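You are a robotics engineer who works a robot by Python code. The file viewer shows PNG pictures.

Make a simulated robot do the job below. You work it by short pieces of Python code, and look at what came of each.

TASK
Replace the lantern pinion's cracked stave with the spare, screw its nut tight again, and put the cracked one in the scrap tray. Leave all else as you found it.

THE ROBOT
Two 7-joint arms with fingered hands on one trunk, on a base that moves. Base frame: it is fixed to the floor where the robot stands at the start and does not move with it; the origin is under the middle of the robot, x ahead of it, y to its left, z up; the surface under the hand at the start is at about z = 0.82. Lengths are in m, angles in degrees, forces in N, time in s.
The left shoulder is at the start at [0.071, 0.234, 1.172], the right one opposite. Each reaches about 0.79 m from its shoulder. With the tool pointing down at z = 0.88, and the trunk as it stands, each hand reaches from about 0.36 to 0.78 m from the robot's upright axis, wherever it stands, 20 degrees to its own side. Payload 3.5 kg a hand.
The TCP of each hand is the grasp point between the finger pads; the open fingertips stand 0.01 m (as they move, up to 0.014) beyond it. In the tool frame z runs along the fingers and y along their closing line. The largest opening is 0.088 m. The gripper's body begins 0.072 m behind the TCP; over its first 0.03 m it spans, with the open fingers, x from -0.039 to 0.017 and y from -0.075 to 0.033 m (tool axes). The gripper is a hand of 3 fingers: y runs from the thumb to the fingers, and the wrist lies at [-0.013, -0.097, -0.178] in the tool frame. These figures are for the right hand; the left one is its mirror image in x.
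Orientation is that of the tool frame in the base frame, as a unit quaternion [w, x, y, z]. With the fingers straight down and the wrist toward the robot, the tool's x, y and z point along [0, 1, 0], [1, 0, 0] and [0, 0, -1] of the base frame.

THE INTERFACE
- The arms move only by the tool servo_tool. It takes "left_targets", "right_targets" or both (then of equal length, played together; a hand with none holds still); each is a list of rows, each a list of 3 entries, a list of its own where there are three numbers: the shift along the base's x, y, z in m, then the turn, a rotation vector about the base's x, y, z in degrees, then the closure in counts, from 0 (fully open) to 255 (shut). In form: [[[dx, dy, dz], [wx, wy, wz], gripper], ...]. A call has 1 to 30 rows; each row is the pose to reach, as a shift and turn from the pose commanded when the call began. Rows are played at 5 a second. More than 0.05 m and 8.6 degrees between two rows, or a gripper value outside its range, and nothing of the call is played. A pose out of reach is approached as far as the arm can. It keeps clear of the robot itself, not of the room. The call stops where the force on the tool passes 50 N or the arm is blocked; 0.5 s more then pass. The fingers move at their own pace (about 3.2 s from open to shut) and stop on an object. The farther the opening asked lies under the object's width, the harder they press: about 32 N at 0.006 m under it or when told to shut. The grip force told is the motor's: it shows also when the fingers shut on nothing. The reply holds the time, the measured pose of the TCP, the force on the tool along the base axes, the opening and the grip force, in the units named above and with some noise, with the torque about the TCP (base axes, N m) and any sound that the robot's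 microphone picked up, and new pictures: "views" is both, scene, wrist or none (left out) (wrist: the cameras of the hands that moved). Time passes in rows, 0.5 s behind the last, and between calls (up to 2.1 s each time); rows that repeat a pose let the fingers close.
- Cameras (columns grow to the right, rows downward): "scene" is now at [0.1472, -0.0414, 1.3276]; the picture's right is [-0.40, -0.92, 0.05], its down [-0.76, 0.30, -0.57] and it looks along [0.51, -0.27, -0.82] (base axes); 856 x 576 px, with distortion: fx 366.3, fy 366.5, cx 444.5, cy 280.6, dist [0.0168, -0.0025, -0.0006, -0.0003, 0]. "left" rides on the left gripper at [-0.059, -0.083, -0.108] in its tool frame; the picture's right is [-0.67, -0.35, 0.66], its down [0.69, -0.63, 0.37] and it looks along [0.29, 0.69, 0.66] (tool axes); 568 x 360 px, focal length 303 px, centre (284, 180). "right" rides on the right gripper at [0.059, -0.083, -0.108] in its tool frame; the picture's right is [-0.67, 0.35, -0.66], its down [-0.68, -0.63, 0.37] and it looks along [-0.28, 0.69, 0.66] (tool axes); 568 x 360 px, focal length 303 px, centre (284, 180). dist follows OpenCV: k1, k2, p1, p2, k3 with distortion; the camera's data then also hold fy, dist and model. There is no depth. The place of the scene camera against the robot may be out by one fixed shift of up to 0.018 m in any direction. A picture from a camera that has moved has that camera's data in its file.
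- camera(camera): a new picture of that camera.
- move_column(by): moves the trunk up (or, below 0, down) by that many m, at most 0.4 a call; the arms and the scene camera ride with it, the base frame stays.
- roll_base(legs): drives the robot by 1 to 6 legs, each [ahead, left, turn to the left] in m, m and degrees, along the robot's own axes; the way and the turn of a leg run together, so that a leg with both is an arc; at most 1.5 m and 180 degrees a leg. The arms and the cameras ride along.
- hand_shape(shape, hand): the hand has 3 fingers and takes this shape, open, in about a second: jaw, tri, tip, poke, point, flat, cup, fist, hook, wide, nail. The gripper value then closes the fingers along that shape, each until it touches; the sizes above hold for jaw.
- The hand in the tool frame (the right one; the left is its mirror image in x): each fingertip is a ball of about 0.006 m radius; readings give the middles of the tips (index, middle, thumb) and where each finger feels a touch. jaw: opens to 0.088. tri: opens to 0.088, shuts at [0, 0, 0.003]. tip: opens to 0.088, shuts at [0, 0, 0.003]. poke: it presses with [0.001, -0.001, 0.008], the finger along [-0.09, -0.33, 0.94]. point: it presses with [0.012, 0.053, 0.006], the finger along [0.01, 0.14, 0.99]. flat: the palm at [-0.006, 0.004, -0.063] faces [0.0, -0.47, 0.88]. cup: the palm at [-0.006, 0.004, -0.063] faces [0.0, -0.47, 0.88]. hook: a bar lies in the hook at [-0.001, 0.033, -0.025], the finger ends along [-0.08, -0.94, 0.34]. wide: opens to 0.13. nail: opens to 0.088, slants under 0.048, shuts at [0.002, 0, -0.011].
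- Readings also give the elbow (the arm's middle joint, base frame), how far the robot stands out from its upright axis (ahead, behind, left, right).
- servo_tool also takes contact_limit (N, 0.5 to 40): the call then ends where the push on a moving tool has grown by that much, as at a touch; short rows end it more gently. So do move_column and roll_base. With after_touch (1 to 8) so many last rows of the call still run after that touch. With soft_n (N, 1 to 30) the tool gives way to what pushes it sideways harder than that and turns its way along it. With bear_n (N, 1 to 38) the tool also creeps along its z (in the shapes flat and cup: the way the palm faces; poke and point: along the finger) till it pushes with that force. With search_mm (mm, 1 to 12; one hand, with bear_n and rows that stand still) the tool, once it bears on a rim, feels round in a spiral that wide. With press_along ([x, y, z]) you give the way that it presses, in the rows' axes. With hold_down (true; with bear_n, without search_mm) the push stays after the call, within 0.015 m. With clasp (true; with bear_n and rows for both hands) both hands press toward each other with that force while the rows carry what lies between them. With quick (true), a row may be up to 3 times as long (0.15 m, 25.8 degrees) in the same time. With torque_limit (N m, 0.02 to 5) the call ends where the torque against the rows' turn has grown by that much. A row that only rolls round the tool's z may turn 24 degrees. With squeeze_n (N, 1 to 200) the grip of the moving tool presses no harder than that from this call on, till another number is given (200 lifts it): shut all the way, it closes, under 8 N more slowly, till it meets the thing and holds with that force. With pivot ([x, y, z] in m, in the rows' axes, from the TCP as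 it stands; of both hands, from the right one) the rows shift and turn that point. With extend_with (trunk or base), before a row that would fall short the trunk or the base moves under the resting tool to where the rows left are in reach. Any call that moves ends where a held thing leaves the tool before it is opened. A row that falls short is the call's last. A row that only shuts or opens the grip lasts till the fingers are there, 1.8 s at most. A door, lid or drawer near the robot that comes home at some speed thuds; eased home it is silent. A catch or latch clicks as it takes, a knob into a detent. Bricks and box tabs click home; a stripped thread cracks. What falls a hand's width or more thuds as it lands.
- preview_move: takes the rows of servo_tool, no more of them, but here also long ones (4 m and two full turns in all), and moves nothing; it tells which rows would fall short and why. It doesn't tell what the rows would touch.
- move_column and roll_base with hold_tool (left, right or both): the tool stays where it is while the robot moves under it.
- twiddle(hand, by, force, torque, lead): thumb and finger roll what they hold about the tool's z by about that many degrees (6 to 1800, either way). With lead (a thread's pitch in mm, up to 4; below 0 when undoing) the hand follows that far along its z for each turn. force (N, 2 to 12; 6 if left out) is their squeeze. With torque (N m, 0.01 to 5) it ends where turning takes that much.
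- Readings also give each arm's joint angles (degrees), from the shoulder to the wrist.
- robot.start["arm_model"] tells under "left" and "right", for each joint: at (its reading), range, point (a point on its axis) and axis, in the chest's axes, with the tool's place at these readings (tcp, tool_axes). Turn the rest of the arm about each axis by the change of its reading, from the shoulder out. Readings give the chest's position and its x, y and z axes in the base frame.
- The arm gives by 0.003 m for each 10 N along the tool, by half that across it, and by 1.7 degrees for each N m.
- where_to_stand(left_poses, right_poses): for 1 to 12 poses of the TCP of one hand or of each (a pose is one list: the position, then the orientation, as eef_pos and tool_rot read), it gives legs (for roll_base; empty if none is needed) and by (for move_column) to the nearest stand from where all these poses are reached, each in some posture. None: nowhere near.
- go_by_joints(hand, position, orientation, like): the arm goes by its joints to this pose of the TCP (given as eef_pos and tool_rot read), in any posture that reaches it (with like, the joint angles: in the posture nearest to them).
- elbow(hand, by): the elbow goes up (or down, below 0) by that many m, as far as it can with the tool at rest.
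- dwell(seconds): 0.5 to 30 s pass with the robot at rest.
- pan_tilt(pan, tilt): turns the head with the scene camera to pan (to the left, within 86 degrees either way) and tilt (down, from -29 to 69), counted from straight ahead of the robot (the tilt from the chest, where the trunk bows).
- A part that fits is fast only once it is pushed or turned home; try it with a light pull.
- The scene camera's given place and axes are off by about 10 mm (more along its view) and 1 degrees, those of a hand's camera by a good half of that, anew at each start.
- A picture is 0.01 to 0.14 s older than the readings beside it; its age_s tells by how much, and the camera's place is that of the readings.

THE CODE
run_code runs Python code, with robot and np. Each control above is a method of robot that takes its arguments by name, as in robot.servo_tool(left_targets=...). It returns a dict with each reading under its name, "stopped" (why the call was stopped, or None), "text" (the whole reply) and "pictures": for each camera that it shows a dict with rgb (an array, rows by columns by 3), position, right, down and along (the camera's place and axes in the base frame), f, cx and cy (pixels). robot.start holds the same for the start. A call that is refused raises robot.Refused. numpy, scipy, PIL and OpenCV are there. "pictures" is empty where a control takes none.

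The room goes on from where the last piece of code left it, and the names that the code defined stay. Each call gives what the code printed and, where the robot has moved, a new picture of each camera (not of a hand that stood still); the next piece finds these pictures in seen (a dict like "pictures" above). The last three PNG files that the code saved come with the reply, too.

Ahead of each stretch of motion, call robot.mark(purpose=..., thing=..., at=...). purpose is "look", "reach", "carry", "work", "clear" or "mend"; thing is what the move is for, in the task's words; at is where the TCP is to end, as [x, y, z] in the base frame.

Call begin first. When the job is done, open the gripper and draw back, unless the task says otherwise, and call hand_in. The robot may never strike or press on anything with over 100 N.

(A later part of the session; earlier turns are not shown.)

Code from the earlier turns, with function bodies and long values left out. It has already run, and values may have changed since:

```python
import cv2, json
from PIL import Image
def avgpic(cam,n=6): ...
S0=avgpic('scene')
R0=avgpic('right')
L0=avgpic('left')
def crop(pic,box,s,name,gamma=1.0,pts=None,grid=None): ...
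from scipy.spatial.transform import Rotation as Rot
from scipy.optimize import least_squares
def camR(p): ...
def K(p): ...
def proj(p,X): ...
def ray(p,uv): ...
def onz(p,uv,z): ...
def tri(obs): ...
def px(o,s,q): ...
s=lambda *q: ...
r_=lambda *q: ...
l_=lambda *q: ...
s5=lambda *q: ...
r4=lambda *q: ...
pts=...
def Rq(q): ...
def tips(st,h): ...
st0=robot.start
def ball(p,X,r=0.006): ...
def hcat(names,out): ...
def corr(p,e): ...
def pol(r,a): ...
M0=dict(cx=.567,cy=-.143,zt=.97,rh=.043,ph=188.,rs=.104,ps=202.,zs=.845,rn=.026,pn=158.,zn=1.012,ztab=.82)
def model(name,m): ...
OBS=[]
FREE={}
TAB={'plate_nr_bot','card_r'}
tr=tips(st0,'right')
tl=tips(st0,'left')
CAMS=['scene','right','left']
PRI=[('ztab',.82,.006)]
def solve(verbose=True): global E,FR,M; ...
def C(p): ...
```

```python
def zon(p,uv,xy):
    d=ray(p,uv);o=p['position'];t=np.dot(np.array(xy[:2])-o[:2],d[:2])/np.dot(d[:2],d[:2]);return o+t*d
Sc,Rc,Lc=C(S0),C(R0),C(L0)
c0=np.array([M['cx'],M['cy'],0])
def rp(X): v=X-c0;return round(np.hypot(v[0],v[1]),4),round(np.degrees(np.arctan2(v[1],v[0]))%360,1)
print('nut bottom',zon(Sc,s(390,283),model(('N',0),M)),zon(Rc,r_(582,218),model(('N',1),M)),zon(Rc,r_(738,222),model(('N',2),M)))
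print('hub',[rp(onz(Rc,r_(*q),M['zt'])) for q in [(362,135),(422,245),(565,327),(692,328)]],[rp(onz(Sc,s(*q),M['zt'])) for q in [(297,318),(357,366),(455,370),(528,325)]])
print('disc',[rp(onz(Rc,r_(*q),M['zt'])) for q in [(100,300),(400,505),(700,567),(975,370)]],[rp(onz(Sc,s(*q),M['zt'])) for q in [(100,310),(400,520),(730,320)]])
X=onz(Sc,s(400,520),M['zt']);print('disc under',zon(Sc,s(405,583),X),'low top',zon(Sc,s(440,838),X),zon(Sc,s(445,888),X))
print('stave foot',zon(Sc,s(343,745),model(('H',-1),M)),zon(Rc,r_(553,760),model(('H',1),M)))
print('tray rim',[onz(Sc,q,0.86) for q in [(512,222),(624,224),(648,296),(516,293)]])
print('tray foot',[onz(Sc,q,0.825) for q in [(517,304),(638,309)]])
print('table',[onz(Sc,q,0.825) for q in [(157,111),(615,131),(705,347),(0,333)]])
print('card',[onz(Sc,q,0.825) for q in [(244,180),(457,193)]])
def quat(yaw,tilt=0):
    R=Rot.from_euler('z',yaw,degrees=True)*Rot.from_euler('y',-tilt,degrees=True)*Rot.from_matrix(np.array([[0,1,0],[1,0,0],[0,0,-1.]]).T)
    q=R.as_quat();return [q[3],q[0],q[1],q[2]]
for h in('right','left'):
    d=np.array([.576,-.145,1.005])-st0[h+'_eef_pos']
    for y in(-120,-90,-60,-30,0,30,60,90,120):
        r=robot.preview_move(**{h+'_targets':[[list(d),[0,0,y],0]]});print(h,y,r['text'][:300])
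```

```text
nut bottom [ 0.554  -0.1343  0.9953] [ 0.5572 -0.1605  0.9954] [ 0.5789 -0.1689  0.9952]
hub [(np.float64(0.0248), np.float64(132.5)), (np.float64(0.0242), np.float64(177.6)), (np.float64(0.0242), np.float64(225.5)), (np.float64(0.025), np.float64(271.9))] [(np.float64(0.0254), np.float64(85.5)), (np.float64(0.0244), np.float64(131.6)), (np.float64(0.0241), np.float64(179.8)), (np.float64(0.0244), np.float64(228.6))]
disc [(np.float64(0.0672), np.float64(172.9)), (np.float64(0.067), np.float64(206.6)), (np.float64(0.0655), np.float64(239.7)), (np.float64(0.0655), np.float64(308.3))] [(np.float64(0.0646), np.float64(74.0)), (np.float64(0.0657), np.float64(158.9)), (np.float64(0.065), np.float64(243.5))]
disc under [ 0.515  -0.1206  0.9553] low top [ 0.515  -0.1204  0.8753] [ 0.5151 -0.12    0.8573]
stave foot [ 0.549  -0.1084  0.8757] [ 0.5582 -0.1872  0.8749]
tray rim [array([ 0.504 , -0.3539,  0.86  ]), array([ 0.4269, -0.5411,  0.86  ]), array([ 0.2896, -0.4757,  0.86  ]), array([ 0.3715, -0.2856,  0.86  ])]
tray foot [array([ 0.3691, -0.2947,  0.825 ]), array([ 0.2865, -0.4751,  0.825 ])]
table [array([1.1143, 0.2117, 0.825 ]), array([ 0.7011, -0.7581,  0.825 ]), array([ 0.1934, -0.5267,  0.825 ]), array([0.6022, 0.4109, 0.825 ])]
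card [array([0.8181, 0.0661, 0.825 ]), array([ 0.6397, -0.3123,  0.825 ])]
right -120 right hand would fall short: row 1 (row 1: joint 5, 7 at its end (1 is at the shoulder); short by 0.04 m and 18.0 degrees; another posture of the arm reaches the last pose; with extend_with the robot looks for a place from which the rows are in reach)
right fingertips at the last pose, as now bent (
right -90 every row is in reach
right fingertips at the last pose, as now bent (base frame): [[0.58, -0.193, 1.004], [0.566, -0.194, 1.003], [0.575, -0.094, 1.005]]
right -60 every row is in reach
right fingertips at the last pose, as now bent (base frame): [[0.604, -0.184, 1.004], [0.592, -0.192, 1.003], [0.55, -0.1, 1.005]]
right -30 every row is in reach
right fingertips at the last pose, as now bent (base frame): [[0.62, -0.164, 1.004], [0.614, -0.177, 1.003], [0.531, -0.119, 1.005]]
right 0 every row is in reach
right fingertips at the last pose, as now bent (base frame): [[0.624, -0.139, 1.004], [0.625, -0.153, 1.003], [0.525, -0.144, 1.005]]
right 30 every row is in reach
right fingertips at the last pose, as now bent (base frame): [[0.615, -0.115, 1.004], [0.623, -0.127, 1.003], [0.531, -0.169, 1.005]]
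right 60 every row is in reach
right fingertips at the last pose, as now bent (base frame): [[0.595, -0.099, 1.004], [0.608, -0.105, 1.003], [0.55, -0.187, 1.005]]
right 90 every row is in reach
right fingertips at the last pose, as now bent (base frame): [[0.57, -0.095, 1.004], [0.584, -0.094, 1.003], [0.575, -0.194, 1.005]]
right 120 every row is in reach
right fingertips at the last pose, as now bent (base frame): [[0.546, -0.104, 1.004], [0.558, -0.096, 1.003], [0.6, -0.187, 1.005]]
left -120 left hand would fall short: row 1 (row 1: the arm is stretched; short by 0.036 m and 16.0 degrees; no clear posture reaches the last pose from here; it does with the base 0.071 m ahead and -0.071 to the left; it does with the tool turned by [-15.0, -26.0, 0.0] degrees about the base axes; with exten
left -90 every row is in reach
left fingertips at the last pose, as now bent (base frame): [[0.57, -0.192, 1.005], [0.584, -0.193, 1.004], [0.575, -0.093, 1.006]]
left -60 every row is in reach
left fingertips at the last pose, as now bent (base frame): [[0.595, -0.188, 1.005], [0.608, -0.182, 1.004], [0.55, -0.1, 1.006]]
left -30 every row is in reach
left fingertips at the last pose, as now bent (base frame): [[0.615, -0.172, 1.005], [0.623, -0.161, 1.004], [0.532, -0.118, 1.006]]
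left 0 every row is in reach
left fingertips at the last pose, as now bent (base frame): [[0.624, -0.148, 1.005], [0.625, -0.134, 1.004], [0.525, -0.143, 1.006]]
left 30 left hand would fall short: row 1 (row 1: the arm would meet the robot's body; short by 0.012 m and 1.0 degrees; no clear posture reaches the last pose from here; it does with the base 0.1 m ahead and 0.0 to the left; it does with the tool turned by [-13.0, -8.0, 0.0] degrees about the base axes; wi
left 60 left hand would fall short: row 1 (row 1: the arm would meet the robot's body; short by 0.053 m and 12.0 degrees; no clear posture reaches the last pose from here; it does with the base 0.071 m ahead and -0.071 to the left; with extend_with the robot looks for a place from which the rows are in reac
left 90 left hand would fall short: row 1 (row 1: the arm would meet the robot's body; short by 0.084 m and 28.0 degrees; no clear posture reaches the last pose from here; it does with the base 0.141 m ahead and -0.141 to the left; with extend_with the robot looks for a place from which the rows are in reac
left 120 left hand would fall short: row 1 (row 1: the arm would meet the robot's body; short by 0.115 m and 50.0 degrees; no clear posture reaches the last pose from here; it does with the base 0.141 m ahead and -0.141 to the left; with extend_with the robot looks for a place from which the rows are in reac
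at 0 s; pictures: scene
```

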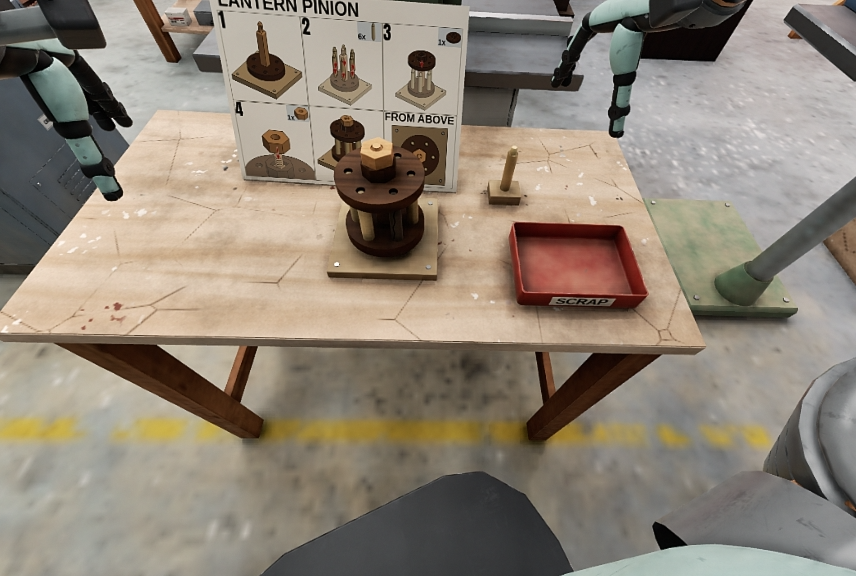

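```python
print('card top',tri([(Sc,(468.5,6)),(Rc,(370,68))]))
RD=Rot.from_matrix(np.array([[0,1,0],[1,0,0],[0,0,-1.]]).T)
def RY(y): return Rot.from_euler('z',y,degrees=True)*RD
def yawof(q):
    v=Rq(q).apply([0,1,0]);return np.degrees(np.arctan2(v[1],v[0]))
def gv(w): return float(np.clip(255*(1-w/0.088),0,255))
ST=dict(st0)
CMD={h:dict(p=np.array(st0[h+'_eef_pos']),R=Rq(st0[h+'_tool_rot']),g=0.) for h in('left','right')}
LOG=[]
def upd(r):
    ST.update({k:v for k,v in r.items() if k!='pictures'});LOG.append({k:v for k,v in r.items() if k!='pictures'})
def show(h,r=None):
    r=r or ST
    z=Rq(r[h+'_tool_rot']).apply([0,0,1])
    print(f"t={r['clock']} {h} p={r[h+'_eef_pos']} yaw={yawof(r[h+'_tool_rot']):.1f} z=({z[0]:.3f},{z[1]:.3f}) F={r[h+'_force']} M={r[h+'_moment']} w={r[h+'_grip_width']} gf={r[h+'_grip_force']} stop={r['stopped']}")
def sync(h):
    CMD[h]['p']=np.array(ST[h+'_eef_pos']);CMD[h]['R']=Rq(ST[h+'_tool_rot'])
def rows_of(h,poses):
    c=CMD[h];return [[[float(a) for a in (p-c['p'])],[float(a) for a in (R*c['R'].inv()).as_rotvec(degrees=True)],float(g)] for p,R,g in poses]
def play(poses,**kw):
    a={h+'_targets':rows_of(h,ps) for h,ps in poses.items()}
    r=robot.servo_tool(**a,**kw);upd(r)
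    for h,ps in poses.items():
        CMD[h]=dict(p=np.array(ps[-1][0],float),R=ps[-1][1],g=ps[-1][2])
        if r['stopped'] or 'bear_n' in kw or 'soft_n' in kw: sync(h)
        show(h,r)
    return r
from scipy.spatial.transform import Slerp
def path(h,via,R=None,g=None,step=0.04,rstep=8.,start=None,rad=0.03,rwin=(0,1),gwin=(0,1),n=None):
    """smooth rows through via points (corners rounded), eased at both ends"""
    c=start or (CMD[h]['p'],CMD[h]['R'],CMD[h]['g'])
    P=[np.array(c[0],float)]+[np.array(v,float) for v in via]
    R=c[1] if R is None else R;g=c[2] if g is None else g
    D=[P[0]]
    for i in range(1,len(P)-1):
        a=P[i-1]-P[i];b=P[i+1]-P[i];la,lb=np.linalg.norm(a),np.linalg.norm(b)
        A=P[i]+a/la*min(rad,la/2);B=P[i]+b/lb*min(rad,lb/2)
        D+=[(1-t)**2*A+2*t*(1-t)*P[i]+t*t*B for t in np.linspace(0,1,10)]
    D=np.array(D+[P[-1]]);S=np.r_[0,np.cumsum(np.linalg.norm(np.diff(D,axis=0),axis=1)+1e-9)]
    sl=Slerp([0,1],Rot.concatenate([c[1],R]));ang=np.degrees((R*c[1].inv()).magnitude())
    n=n or max(2,int(np.ceil(max(S[-1]/step,ang/rstep/(rwin[1]-rwin[0]))/0.8)))
    t=np.arange(1,n+1)/n;a=0.2
    u=np.where(t<a,t*t/(2*a),np.where(t>1-a,1-a-(1-t)**2/(2*a),t-a/2))/(1-a)
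    w=lambda x,win:float(np.clip((x-win[0])/(win[1]-win[0]),0,1))
    return [(np.array([np.interp(x*S[-1],S,D[:,k]) for k in range(3)]),sl(w(x,rwin)),c[2]+(g-c[2])*w(x,gwin)) for x in u]
robot.mark(purpose='reach',thing='nut',at=[0.576,-0.145,1.011])
r=play({'right':path('right',[[.565,-.16,1.085],[.576,-.145,1.045]],RY(-53.2),gv(0.066))})
print(r['text'])
```

```text
card top (array([ 0.7729, -0.3711,  1.0888]), [0.0002, 0.0002])
t=2.9 right p=[0.5734, -0.1444, 1.0466] yaw=-53.3 z=(0.001,-0.002) F=[-0.5, 0.3, -0.5] M=[0.0, -0.01, 0.01] w=0.0653 gf=0.0 stop=None
clock: 2.9
left_eef_pos: [0.5002, 0.0995, 1.1174]
left_tool_rot: [-0.001, 0.706, 0.708, -0.001]
left_force: [0.3, -0.4, -1.0]
left_moment: [-0.02, -0.01, 0.03]
left_grip_width: 0.0879
left_grip_force: 0.1
left_shape: jaw
left_fingertips: [[-0.0057, 0.0491, 0.0019], [0.0091, 0.0501, 0.0027], [0.0002, -0.0495, 0.001]]
left_joint angles: [93.6, 54.1, -54.7, 112.9, 107.9, -119.4, 115.1]
left_elbow: [0.3312, 0.3787, 1.2169]
right_eef_pos: [0.5734, -0.1444, 1.0466]
right_tool_rot: [0.001, 0.949, 0.315, 0.0]
right_force: [-0.5, 0.3, -0.5]
right_moment: [0.0, -0.01, 0.01]
right_grip_width: 0.0653
right_grip_force: 0.0
right_shape: jaw
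right_fingertips: [[0.0042, 0.0398, 0.0027], [-0.0088, 0.0392, 0.003], [0.0001, -0.0384, 0.0032]]
right_joint angles: [105.0, 44.6, -83.9, 88.1, 116.2, -127.1, 160.5]
right_elbow: [0.3567, -0.3178, 1.2445]
right joints allow a turn about the tool's z of: [40.0, -180.0]
trunk travel left (down, up): [-0.235, 0.219]
robot x, y, heading: [-0.0004, 0.0002, -0.1]
stands out: [0.615, 0.23, 0.446, 0.387]
chest position: [0.0128, -0.0001, 1.1583]
chest axes: [[0.9913, 0.0, -0.1314], [0.0, 1.0, -0.0002], [0.1314, 0.0002, 0.9913]]
head pan, tilt: [-23.6, 48.2]
at 3 s; pictures: scene, right
```

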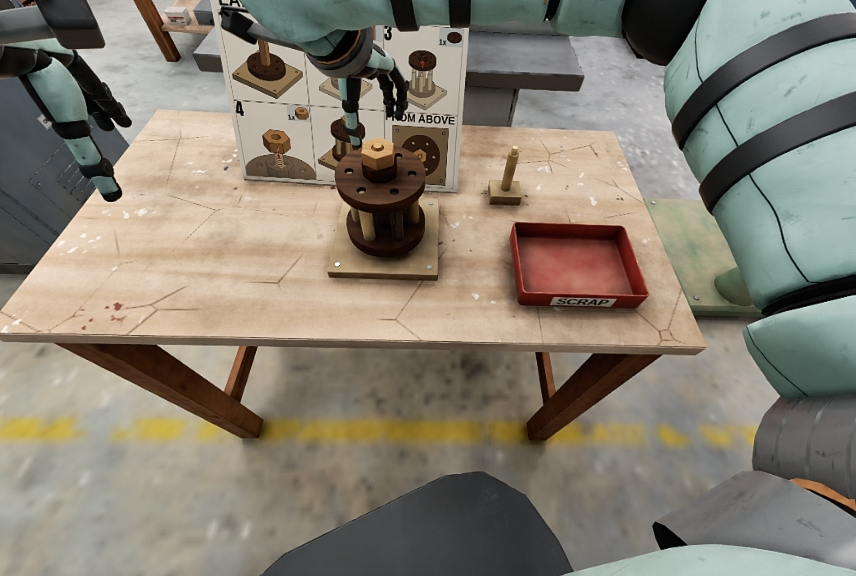

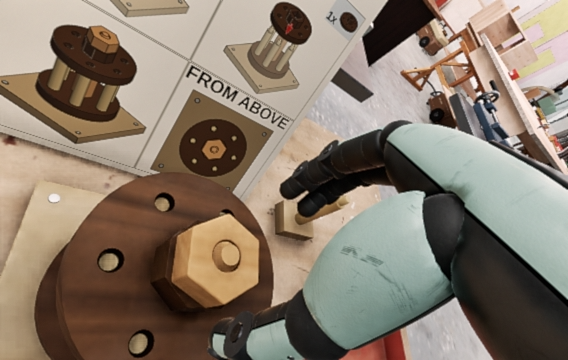

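```python
def pic(cam):
    p=robot.camera(camera=cam)['pictures'][cam];p['cam']=cam;return p
R1=pic('right');S1=pic('scene')
print(R1['position'],seen['right']['position'],S1['position'],S1['along'])
def camtool(p,st,h):
    R=Rq(st[h+'_tool_rot']);return R.inv().apply(p['position']-st[h+'_eef_pos']),camR(p)@R.as_matrix()
print(camtool(R0,st0,'right'),camtool(R1,ST,'right'))
allm=lambda:np.array([model(('H',i),M) for i in range(6)]+[model(('N',i),M) for i in range(6)]+[model(('S',i),M) for i in range(4)])
print(proj(C(R1),allm()))
crop(R1,(30,160,330,360),4,'a.png',0.7,proj(C(R1),allm()))
crop(S1,(320,90,450,290),6,'b.png',0.7,np.vstack([proj(C(S1),allm())]+[ball(C(S1),X) for X in tips(ST,'right')]))
```

```text
[ 0.5722 -0.0422  1.154 ] [ 0.5722 -0.0422  1.154 ] [ 0.1485 -0.0401  1.3275] [ 0.5072 -0.2668 -0.8195]
(array([ 0.0601, -0.0827, -0.1077]), array([[-0.6698,  0.3497, -0.6551],
       [-0.6861, -0.6287,  0.366 ],
       [-0.2838,  0.6946,  0.661 ]])) (array([ 0.0601, -0.0824, -0.1076]), array([[-0.6678,  0.3483, -0.6578],
       [-0.687 , -0.6285,  0.3646],
       [-0.2865,  0.6954,  0.659 ]]))
[[224.6234 341.8853]
 [255.6011 278.085 ]
 [230.7932 219.194 ]
 [169.6577 204.5128]
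 [117.5635 262.5627]
 [148.1517 344.835 ]
 [230.5488 307.1731]
 [264.0097 284.7149]
 [263.7311 241.9025]
 [234.3188 215.2231]
 [198.3255 228.916 ]
 [193.5325 278.1657]
 [198.5412 385.181 ]
 [211.0521 231.5007]
 [ 57.8029 200.2721]
 [-14.9041 412.3609]]
at 3 s; pictures: a.png, b.png
```

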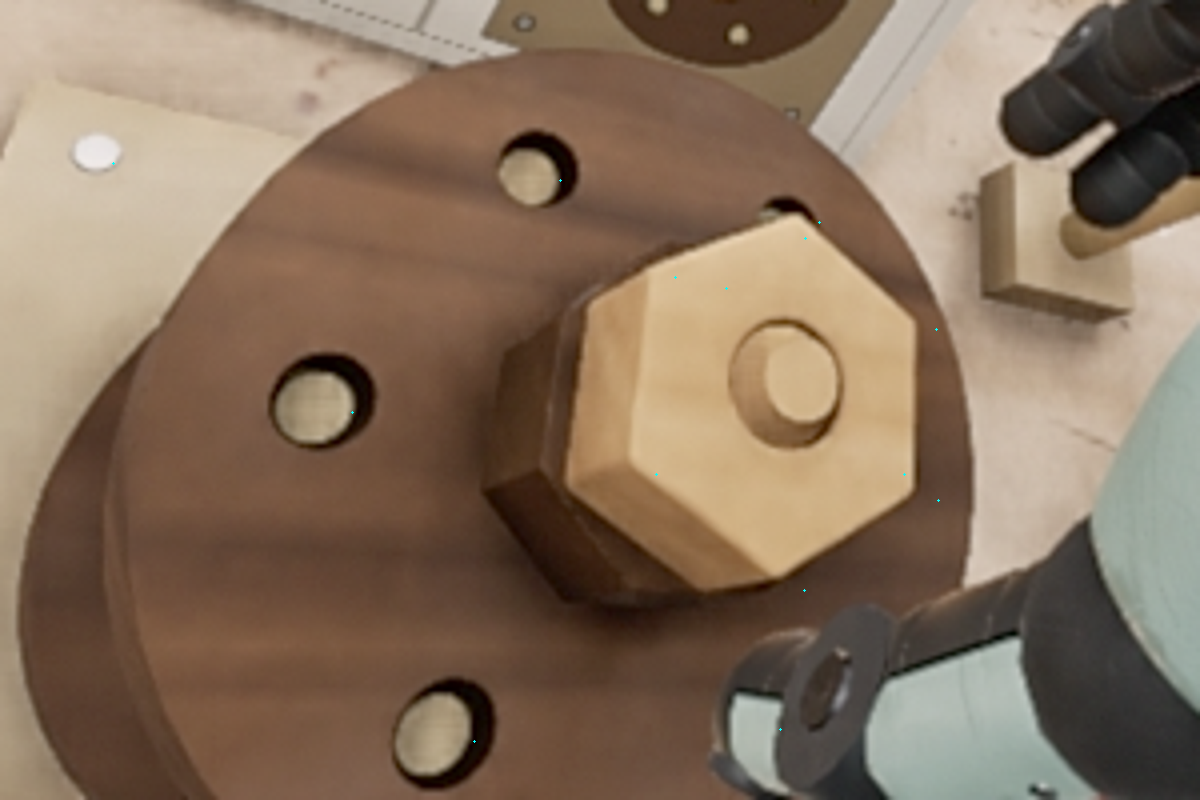

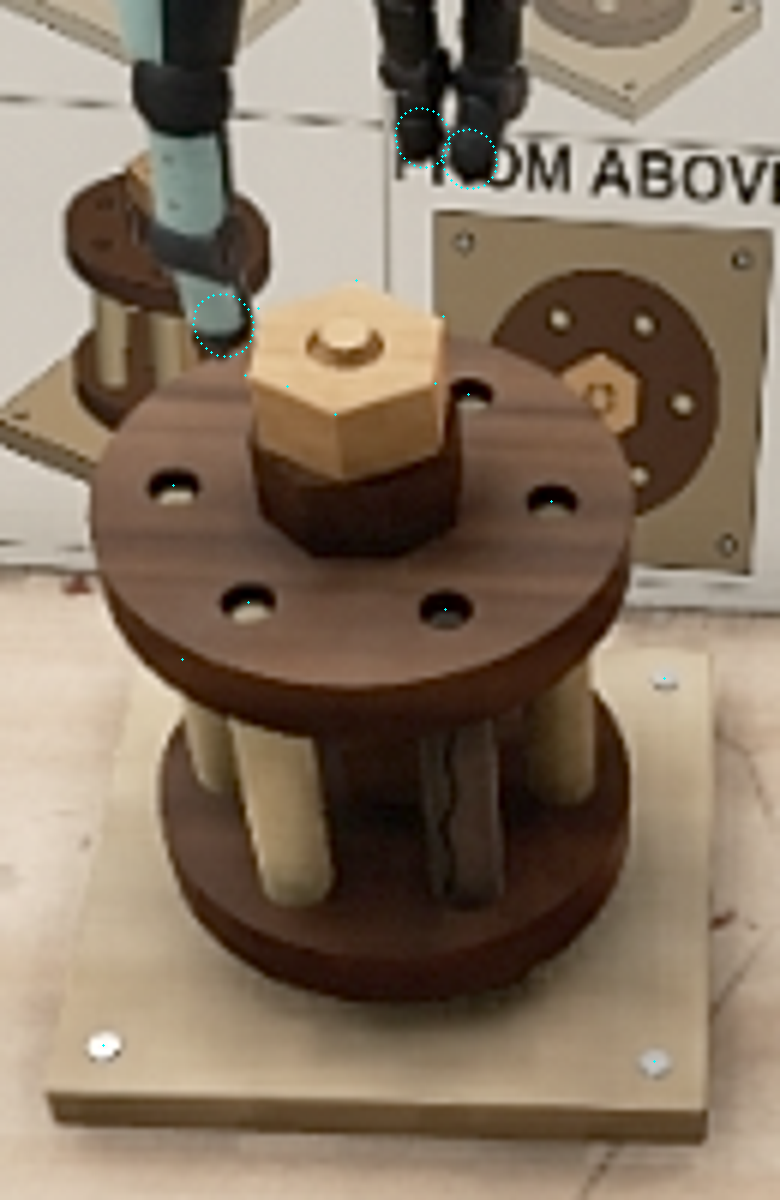

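```python
a=lambda *q:px((30,160),4,q)
for w,uv,sg in [(('H',3),a(538,169),.5),(('H',4),a(322,401),.5),(('H',5),a(443,733),.5),(('S',2),a(96,153),.5),
 (('N',0),a(776,580),1),(('N',1),a(916,489),1),(('N',2),a(916,320),1),(('N',3),a(796,211),1),(('N',4),a(648,268),1),(('N',5),a(630,461),1),('blk_nl',a(1098,313),3)]: OBS.append((R1,w,uv,sg))
OBS.pop()
t=tips(ST,'right');b=lambda *q:px((320,90),6,q)
OBS+=[(R1,t[0],a(1040,117),2.5),(R1,t[1],a(1110,188),2.5),(S1,t[0],b(421,135),1),(S1,t[1],b(473,158),1),(S1,t[2],b(222,324),1)]
solve()
```

```text
cost 18.062848851588676 145
scene [ 0.0007 -0.0016 -0.0003] [-0.5242  0.024   0.1109]
right [ 0.005  -0.0028  0.0089] [ 0.2675 -0.2622  0.1458]
left [-0.0064 -0.0006  0.0001] [-0.3086 -0.4747  0.2411]
{'cx': (0.579, 0.0005), 'cy': (-0.1452, 0.0004), 'zt': (0.9693, 0.0007), 'rh': (0.0459, 0.0001), 'ph': (186.636, 0.1624), 'rs': (0.1057, 0.0002), 'ps': (201.5604, 0.1369), 'zs': (0.8411, 0.0011), 'rn': (0.0243, 0.0002), 'pn': (157.0171, 0.4684), 'zn': (1.0112, 0.0006), 'ztab': (0.8232, 0.0028)}
sparetop [ 0.5987 -0.392   0.9384] [0.0049 0.0029 0.0052]
blk_nl [ 0.5914 -0.3578  0.8424] [0.0043 0.0023 0.0062]
blk_nr [ 0.5665 -0.4105  0.8461] [0.0041 0.0031 0.0063]
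plate_nr_top [ 0.462  -0.1918  0.8375] [0.0014 0.001  0.0033]
plate_nr_bot [ 0.462  -0.1912  0.8232] [0.0013 0.001  0.0028]
card_r [ 0.643  -0.3098  0.8232] [0.0027 0.0015 0.0028]
at 3 s; pictures: none, as the robot has not moved
```

```python
sync('right')
AX=np.array([.579,-.1452])
robot.mark(purpose='reach',thing='nut',at=[.579,-.1452,1.0055])
ps=path('right',[[*AX,1.028],[*AX,1.0055]],RY(-53.0),gv(0.056),step=0.014)
ps+=[(ps[-1][0],ps[-1][1],gv(0.032))]
r=play({'right':ps})
print(r['text'])
```

```text
t=5.4 right p=[0.5815, -0.1461, 1.0048] yaw=-53.2 z=(-0.001,-0.004) F=[-1.0, -1.0, -0.1] M=[0.01, 0.01, -0.04] w=0.0305 gf=13.1 stop=None
clock: 5.4
left_eef_pos: [0.5005, 0.0996, 1.1173]
left_tool_rot: [-0.001, 0.706, 0.708, -0.001]
left_force: [0.7, 0.0, 0.1]
left_moment: [0.02, 0.0, -0.02]
left_grip_width: 0.0879
left_grip_force: 0.1
left_shape: jaw
left_fingertips: [[-0.0057, 0.0491, 0.0019], [0.0091, 0.0501, 0.0027], [0.0002, -0.0495, 0.001]]
left_joint angles: [93.5, 54.1, -54.7, 112.9, 107.8, -119.4, 115.1]
left_elbow: [0.3322, 0.3822, 1.216]
right_eef_pos: [0.5815, -0.1461, 1.0048]
right_tool_rot: [0.002, 0.949, 0.316, -0.001]
right_force: [-1.0, -1.0, -0.1]
right_moment: [0.01, 0.01, -0.04]
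right_grip_width: 0.0305
right_grip_force: 13.1
right_shape: jaw
right_fingertips: [[0.0052, 0.0226, 0.0026], [-0.0103, 0.0231, 0.0023], [-0.0004, -0.0251, 0.0031]]
right_touch: [[0.0052, 0.0196, 0.003], [-0.0101, 0.0202, 0.0025], [-0.0004, -0.0221, 0.0028]]
right_joint angles: [99.1, 42.6, -82.6, 86.9, 109.5, -124.8, 159.8]
right_elbow: [0.3581, -0.3195, 1.2139]
right joints allow a turn about the tool's z of: [40.0, -190.0]
trunk travel left (down, up): [-0.235, 0.219]
robot x, y, heading: [-0.0004, 0.0002, -0.1]
stands out: [0.619, 0.23, 0.446, 0.386]
chest position: [0.0122, 0.0002, 1.1594]
chest axes: [[0.9914, 0.0, -0.1312], [0.0, 1.0, -0.0003], [0.1312, 0.0003, 0.9914]]
head pan, tilt: [-23.6, 48.2]
at 5 s; pictures: scene, right
```

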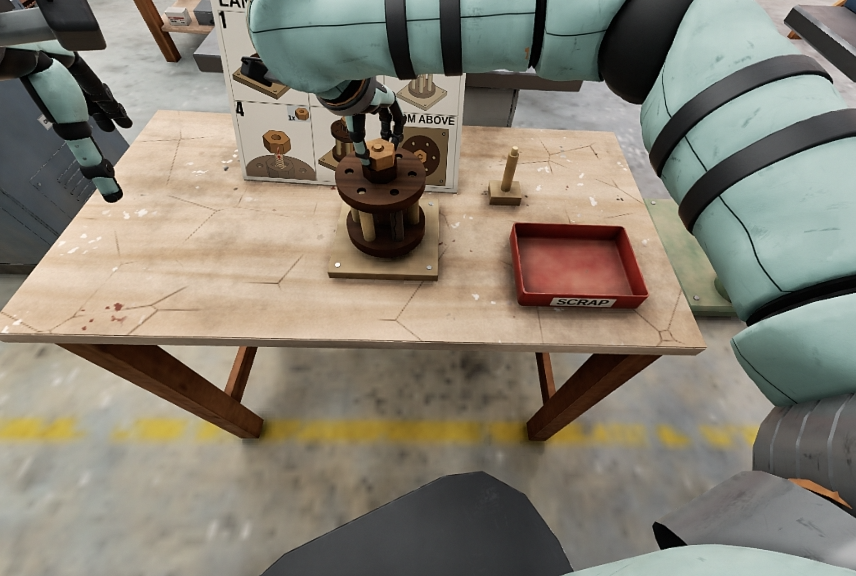

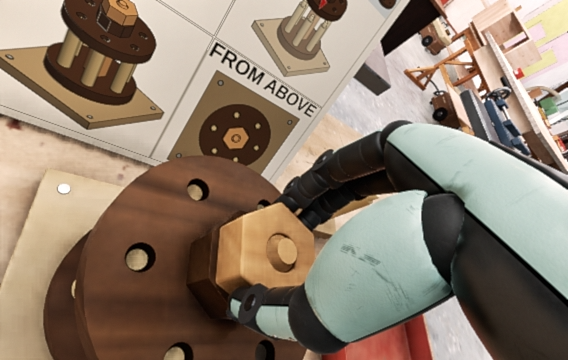

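```python
CMD['right']['p']=np.array([.576,-.145,1.045])+np.array([.579,-.1452,1.0055])-np.array([0.5734,-0.1444,1.0466])
R2=pic('right');S2=pic('scene')
print(R2['position'],r['pictures'].keys())
print(camtool(R2,ST,'right'))
crop(R2,(40,150,340,360),4,'a.png',0.7,np.vstack([proj(C(R2),allm())]+[ball(C(R2),X) for X in tips(ST,'right')]))
crop(S2,(330,100,430,220),8,'b.png',0.7,np.vstack([proj(C(S2),allm())]+[ball(C(S2),X) for X in tips(ST,'right')]))
```

```text
[ 0.5779 -0.0424  1.1129] dict_keys([])
(array([ 0.0589, -0.0848, -0.1086]), array([[-0.6704,  0.3491, -0.6548],
       [-0.6853, -0.6296,  0.366 ],
       [-0.2845,  0.6941,  0.6613]]))
at 5 s; pictures: a.png, b.png
```

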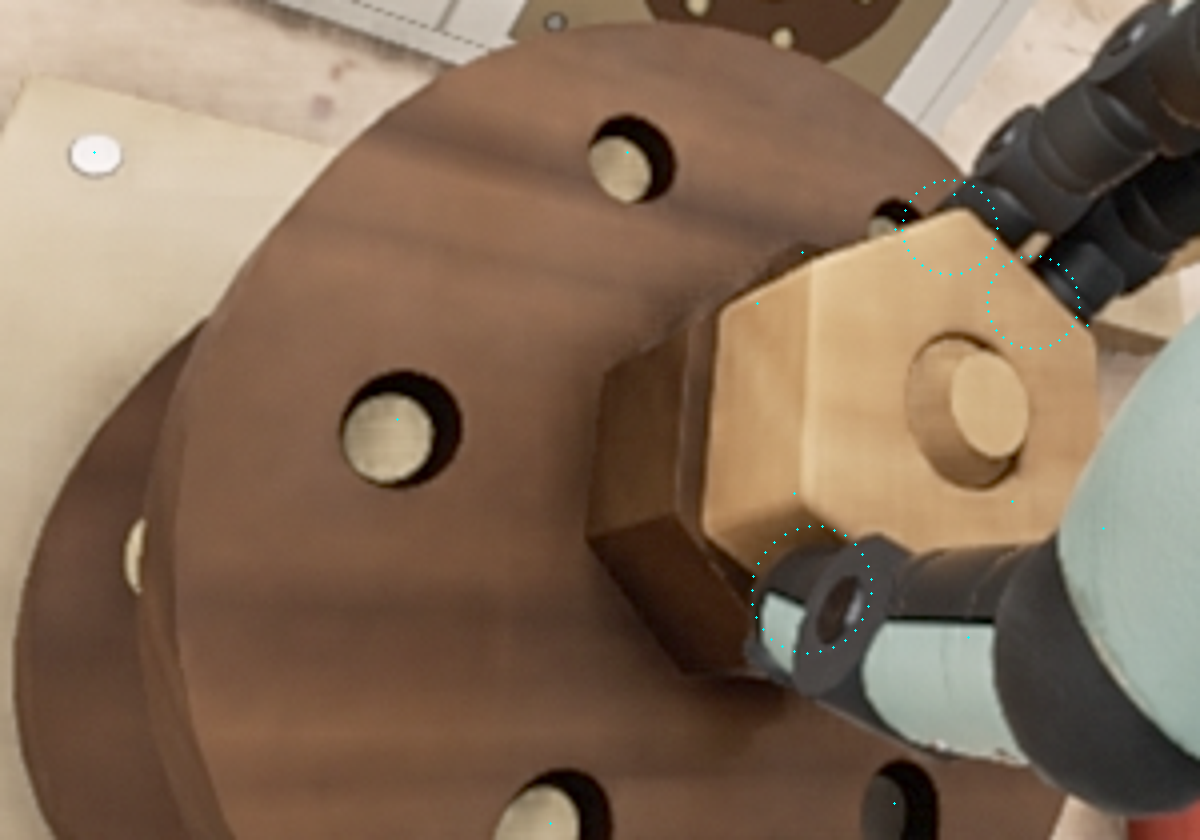

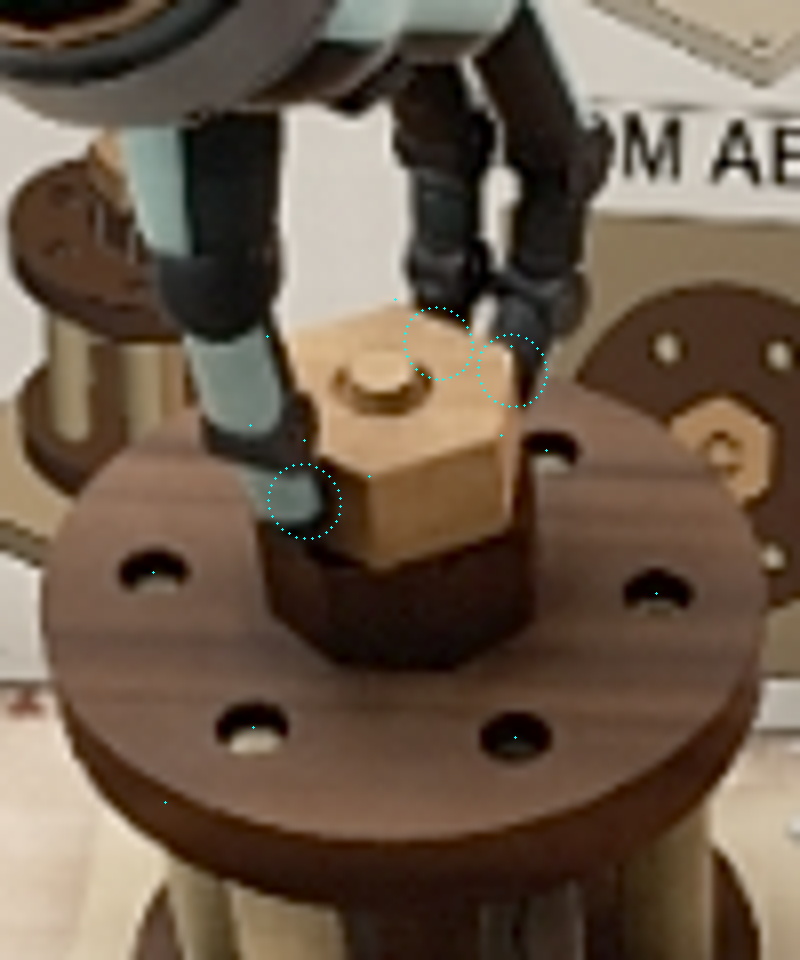

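```python
a=lambda *q:px((40,150),4,q)
for w,uv,sg in [(('H',3),a(632,159),.7),(('H',4),a(400,429),.7),(('S',2),a(96,155),.7),(('N',3),a(964,208),1),(('N',4),a(811,261),1),(('N',5),a(803,495),1)]: OBS.append((R2,w,uv,sg))
solve()
AX=np.array([M['cx'],M['cy']])
robot.mark(purpose='work',thing='nut',at=[*AX,1.006])
p0=CMD['right']['p'].copy();p1=np.array([AX[0]+.0004,AX[1],p0[2]+.0005])
ys=[-52,-49,-44,-37,-29,-21,-13,-5,2,7]
ps=[(p0+(p1-p0)*(y+53)/60,RY(y),gv(0.026)) for y in ys]
r=play({'right':ps},torque_limit=1.6)
print(r['text'][r['text'].find('right_eef'):])
```

```text
cost 30.448378850514978 157
scene [ 0.0007 -0.0022 -0.0006] [-0.5987  0.0464  0.0933]
right [ 0.0048 -0.0036  0.0089] [ 0.1329 -0.2128  0.0471]
left [-0.0063 -0.0008 -0.    ] [-0.3492 -0.4684  0.2623]
{'cx': (0.579, 0.0005), 'cy': (-0.1454, 0.0004), 'zt': (0.969, 0.0007), 'rh': (0.0459, 0.0001), 'ph': (186.5888, 0.1618), 'rs': (0.1057, 0.0002), 'ps': (201.5807, 0.1298), 'zs': (0.8406, 0.001), 'rn': (0.0241, 0.0002), 'pn': (156.7834, 0.4281), 'zn': (1.0112, 0.0006), 'ztab': (0.8226, 0.0028)}
sparetop [ 0.5989 -0.3923  0.938 ] [0.0049 0.0029 0.0052]
blk_nl [ 0.5917 -0.3584  0.8416] [0.0044 0.0023 0.0063]
blk_nr [ 0.5668 -0.4112  0.8452] [0.0041 0.0032 0.0063]
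plate_nr_top [ 0.4619 -0.1921  0.837 ] [0.0014 0.001  0.0033]
plate_nr_bot [ 0.462  -0.1915  0.8227] [0.0013 0.001  0.0028]
card_r [ 0.643  -0.3103  0.8226] [0.0026 0.0015 0.0028]
t=7.7 right p=[0.5805, -0.1444, 1.0057] yaw=7.0 z=(0.000,-0.003) F=[2.2, 0.9, 0.4] M=[0.04, -0.05, -0.07] w=0.0304 gf=25.0 stop=None
right_eef_pos: [0.5805, -0.1444, 1.0057]
right_tool_rot: [0.001, 0.663, 0.749, -0.001]
right_force: [2.2, 0.9, 0.4]
right_moment: [0.04, -0.05, -0.07]
right_grip_width: 0.0304
right_grip_force: 25.0
right_shape: jaw
right_fingertips: [[0.004, 0.0232, 0.0042], [-0.0092, 0.0222, 0.004], [0.001, -0.025, 0.0027]]
right_touch: [[0.0037, 0.0202, 0.0041], [-0.0092, 0.0203, 0.0041], [0.0005, -0.0217, 0.0033]]
right_joint angles: [81.4, 56.4, -62.4, 101.6, 83.8, -87.5, 84.0]
right_elbow: [0.3195, -0.4032, 1.1633]
right joints allow a turn about the tool's z of: [100.0, -130.0]
trunk travel left (down, up): [-0.235, 0.219]
robot x, y, heading: [-0.0004, 0.0002, -0.1]
stands out: [0.634, 0.23, 0.445, 0.471]
chest position: [0.0127, -0.0003, 1.1593]
chest axes: [[0.9913, 0.0001, -0.1316], [-0.0001, 1.0, 0.0002], [0.1316, -0.0002, 0.9913]]
head pan, tilt: [-23.6, 48.2]
at 8 s; pictures: scene, right
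```

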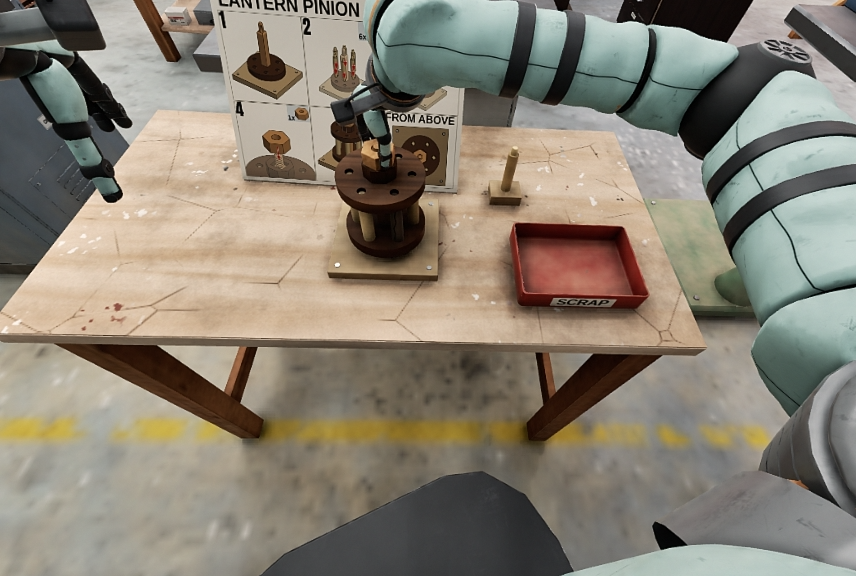

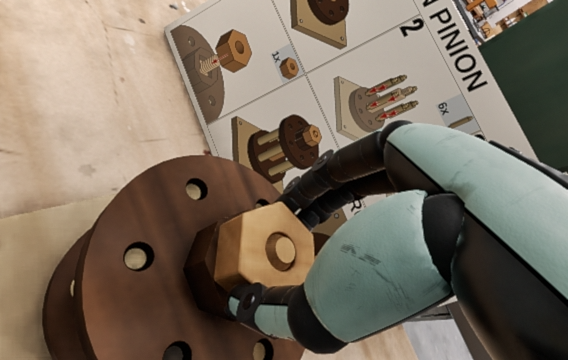

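```python
R3=pic('right');st3=dict(ST)
p0=CMD['right']['p'].copy()
ys=list(np.linspace(7,119,15)[1:])
ps=[(p0+np.array([0,0,.003*(y-7)/360]),RY(y),gv(0.026)) for y in ys]
print(robot.preview_move(right_targets=rows_of('right',ps))['text'])
r=play({'right':ps},torque_limit=0.8)
print(r['text'][r['text'].find('right_fingertips'):r['text'].find('trunk')])
R4=pic('right');st4=dict(ST)
for i,p in enumerate((R2,R3,R4)): crop(p,(180,190,330,330),4,f'c{i}.png',0.8)
hcat(['c0.png','c1.png','c2.png'],'a.png')
crop(R3,(170,10,300,130),8,'b.png',0.8)
```

```text
every row is in reach
right fingertips at the last pose, as now bent (base frame): [[0.563, -0.126, 1.003], [0.575, -0.12, 1.003], [0.589, -0.167, 1.004]]
t=11.1 right p=[0.5774, -0.1433, 1.0059] yaw=119.3 z=(-0.004,0.001) F=[-1.7, -0.6, -0.4] M=[-0.01, 0.0, -0.05] w=0.0299 gf=21.5 stop=None
right_fingertips: [[0.0051, 0.0228, 0.0042], [-0.0089, 0.0233, 0.003], [0.0012, -0.0256, 0.0028]]
right_touch: [[0.0044, 0.0196, 0.0039], [-0.0087, 0.019, 0.0029], [0.0009, -0.0219, 0.0026]]
right_joint angles: [84.6, 35.7, -48.8, 45.6, 153.4, -127.0, -43.4]
right_elbow: [0.3645, -0.3104, 1.1486]
right joints allow a turn about the tool's z of: [210.0, -20.0]
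at 11 s; pictures: scene, right, a.png, b.png
```

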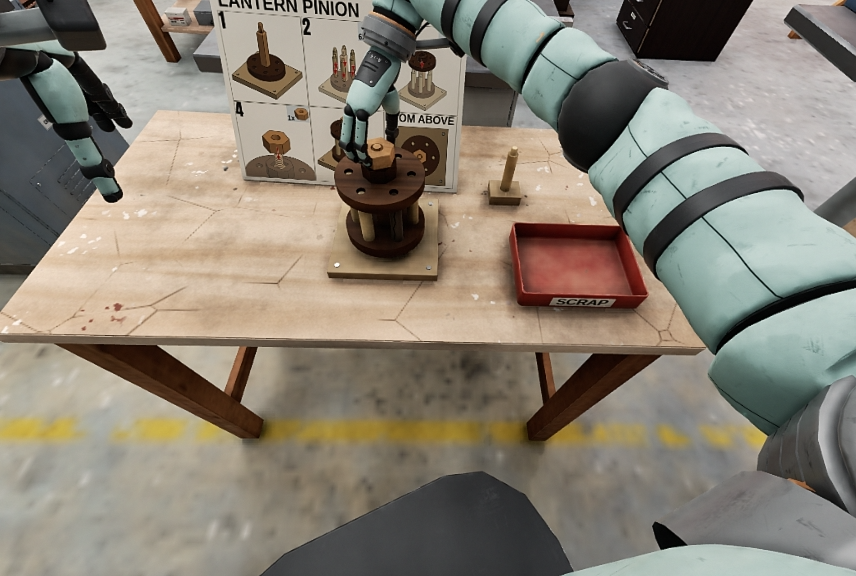

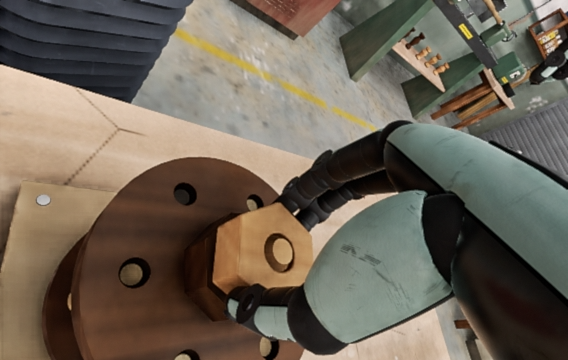

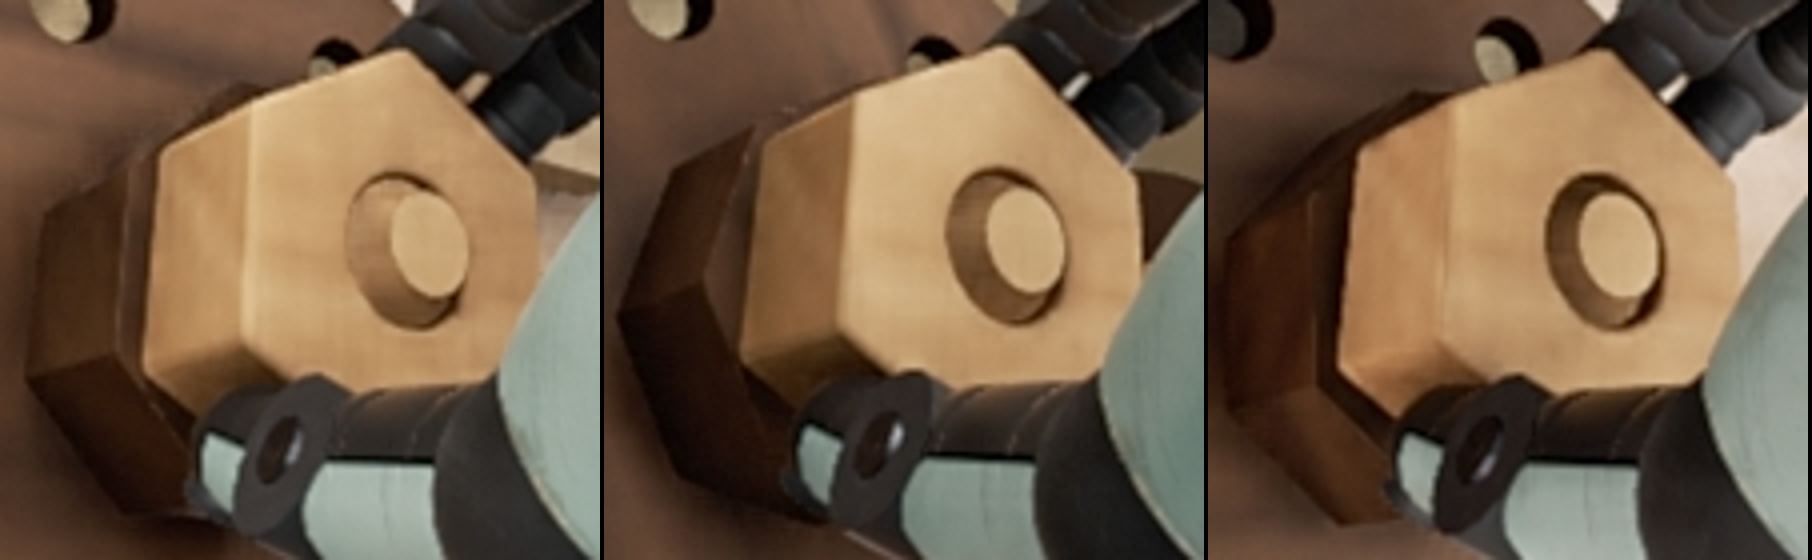

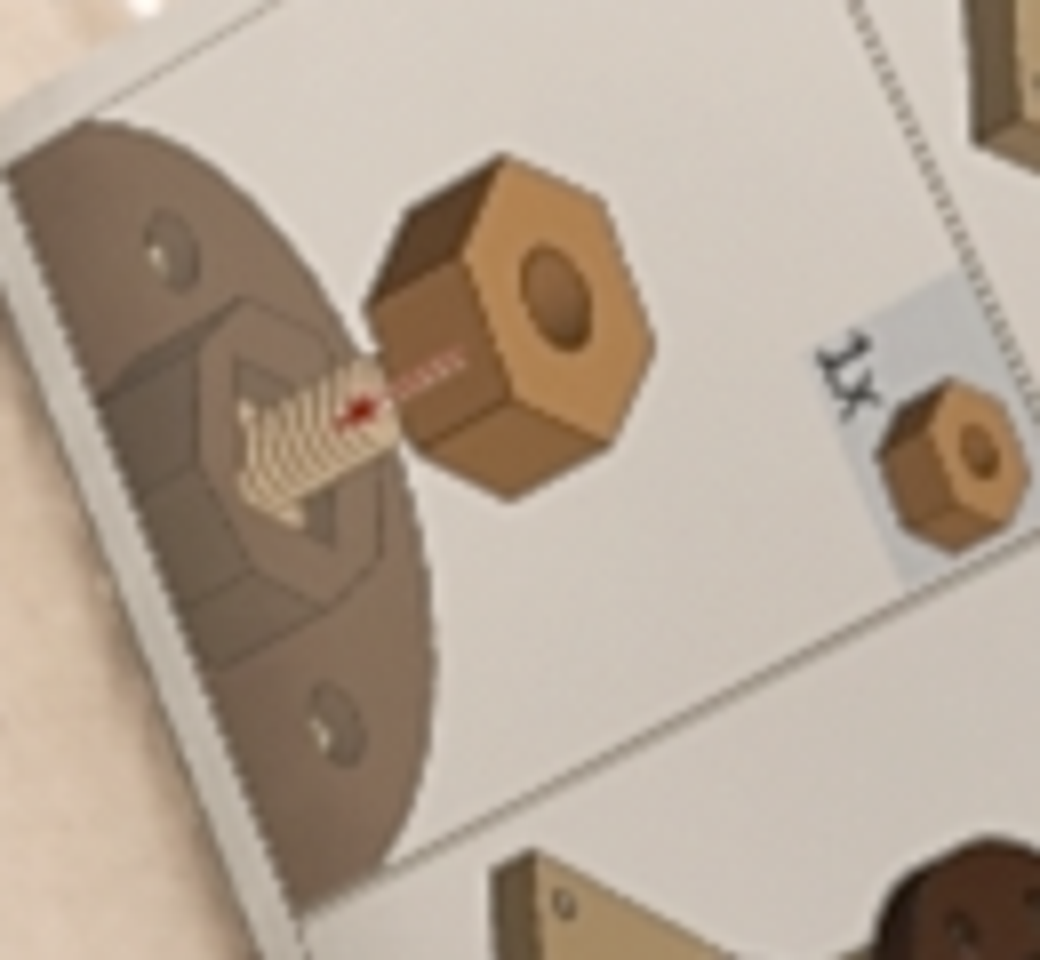

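```python
def ease(n,a=0.2):
    t=np.arange(1,n+1)/n
    return np.where(t<a,t*t/(2*a),np.where(t>1-a,1-a-(1-t)**2/(2*a),t-a/2))/(1-a)
def stroke(y0,y1,dz,dz0=0.,n=11,**kw):
    p=CMD['right']['p'].copy();yc=yawof(np.roll(CMD['right']['R'].as_quat(),1));Z=np.array([0,0,1.])
    ps=[(p,RY(yc),gv(0.064))]+[(p+Z*dz0*u,RY(yc+(y0-yc)*u),gv(0.064)) for u in ease(10)]
    p=p+Z*dz0
    ps+=[(p,RY(y0),gv(0.026))]+[(p+Z*dz*u,RY(y0+(y1-y0)*u),gv(0.026)) for u in ease(n)]
    r=play({'right':ps},**kw);print(r['right_fingertips'],r.get('right_touch'),[l for l in r['text'].split('\n') if 'sound' in l or 'hear' in l]);return r
TURN=172
robot.mark(purpose='work',thing='nut',at=[*AX,1.008])
r=stroke(-61,119,0.0018);TURN+=180
R5=pic('right')
for i,p in enumerate((R4,R5)): crop(p,(110,150,330,330),4,f'c{i}.png',0.8)
hcat(['c0.png','c1.png'],'a.png')
```

```text
t=18.4 right p=[0.5783, -0.1445, 1.0087] yaw=119.4 z=(0.001,0.002) F=[1.4, -2.1, -0.2] M=[-0.02, -0.01, 0.0] w=0.0305 gf=24.0 stop=None
[[0.0039, 0.0233, 0.0036], [-0.009, 0.0237, 0.004], [-0.0004, -0.025, 0.0019]] [[0.0035, 0.0201, 0.0037], [-0.0092, 0.0199, 0.0043], [0.0001, -0.0223, 0.0021]] []
at 18 s; pictures: scene, a.png
```

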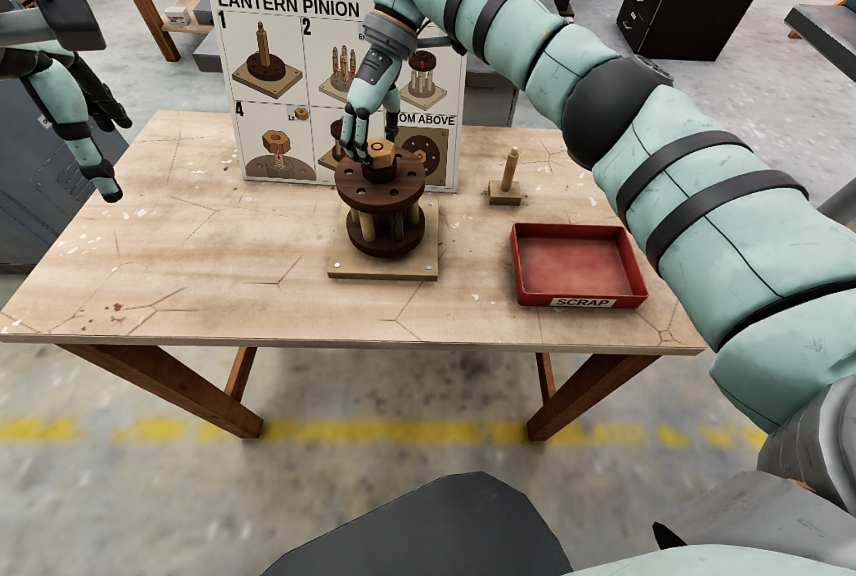

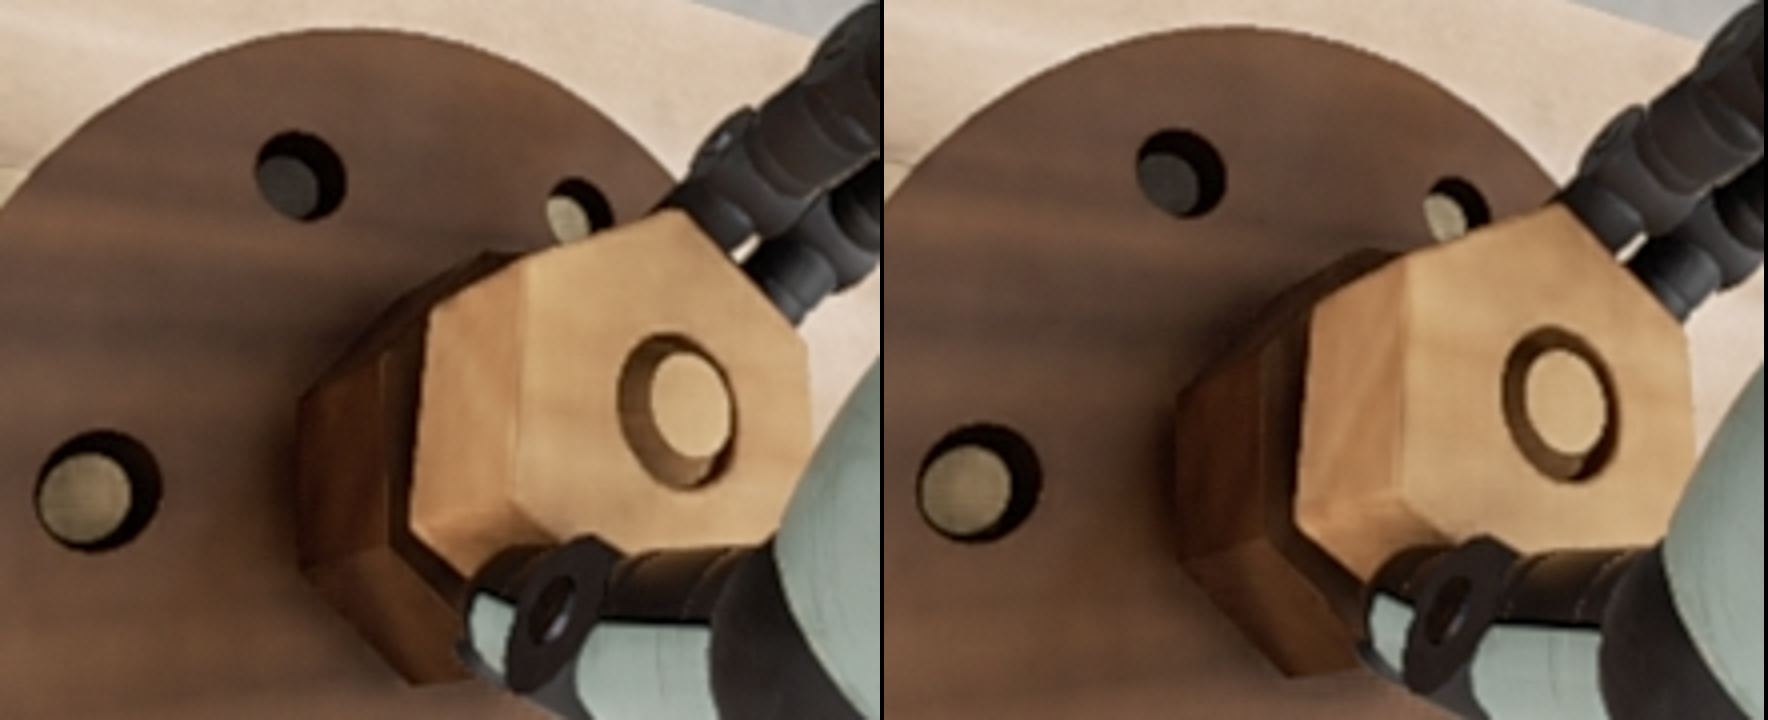

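```python
r=stroke(-61,119,0.003,dz0=-0.0003);TURN+=180
R6=pic('right')
for i,p in enumerate((R5,R6)): crop(p,(110,150,330,330),4,f'c{i}.png',0.8)
hcat(['c0.png','c1.png'],'a.png')
```

```text
t=25.7 right p=[0.5784, -0.1443, 1.0101] yaw=119.2 z=(0.001,0.002) F=[1.9, -0.5, -2.9] M=[-0.03, 0.0, -0.06] w=0.0303 gf=25.0 stop=None
[[0.0066, 0.0231, 0.0029], [-0.009, 0.0238, 0.0031], [-0.0012, -0.0252, 0.0018]] [[0.0058, 0.0196, 0.003], [-0.0085, 0.0216, 0.0025], [-0.001, -0.0209, 0.0022]] []
at 26 s; pictures: scene, a.png
```

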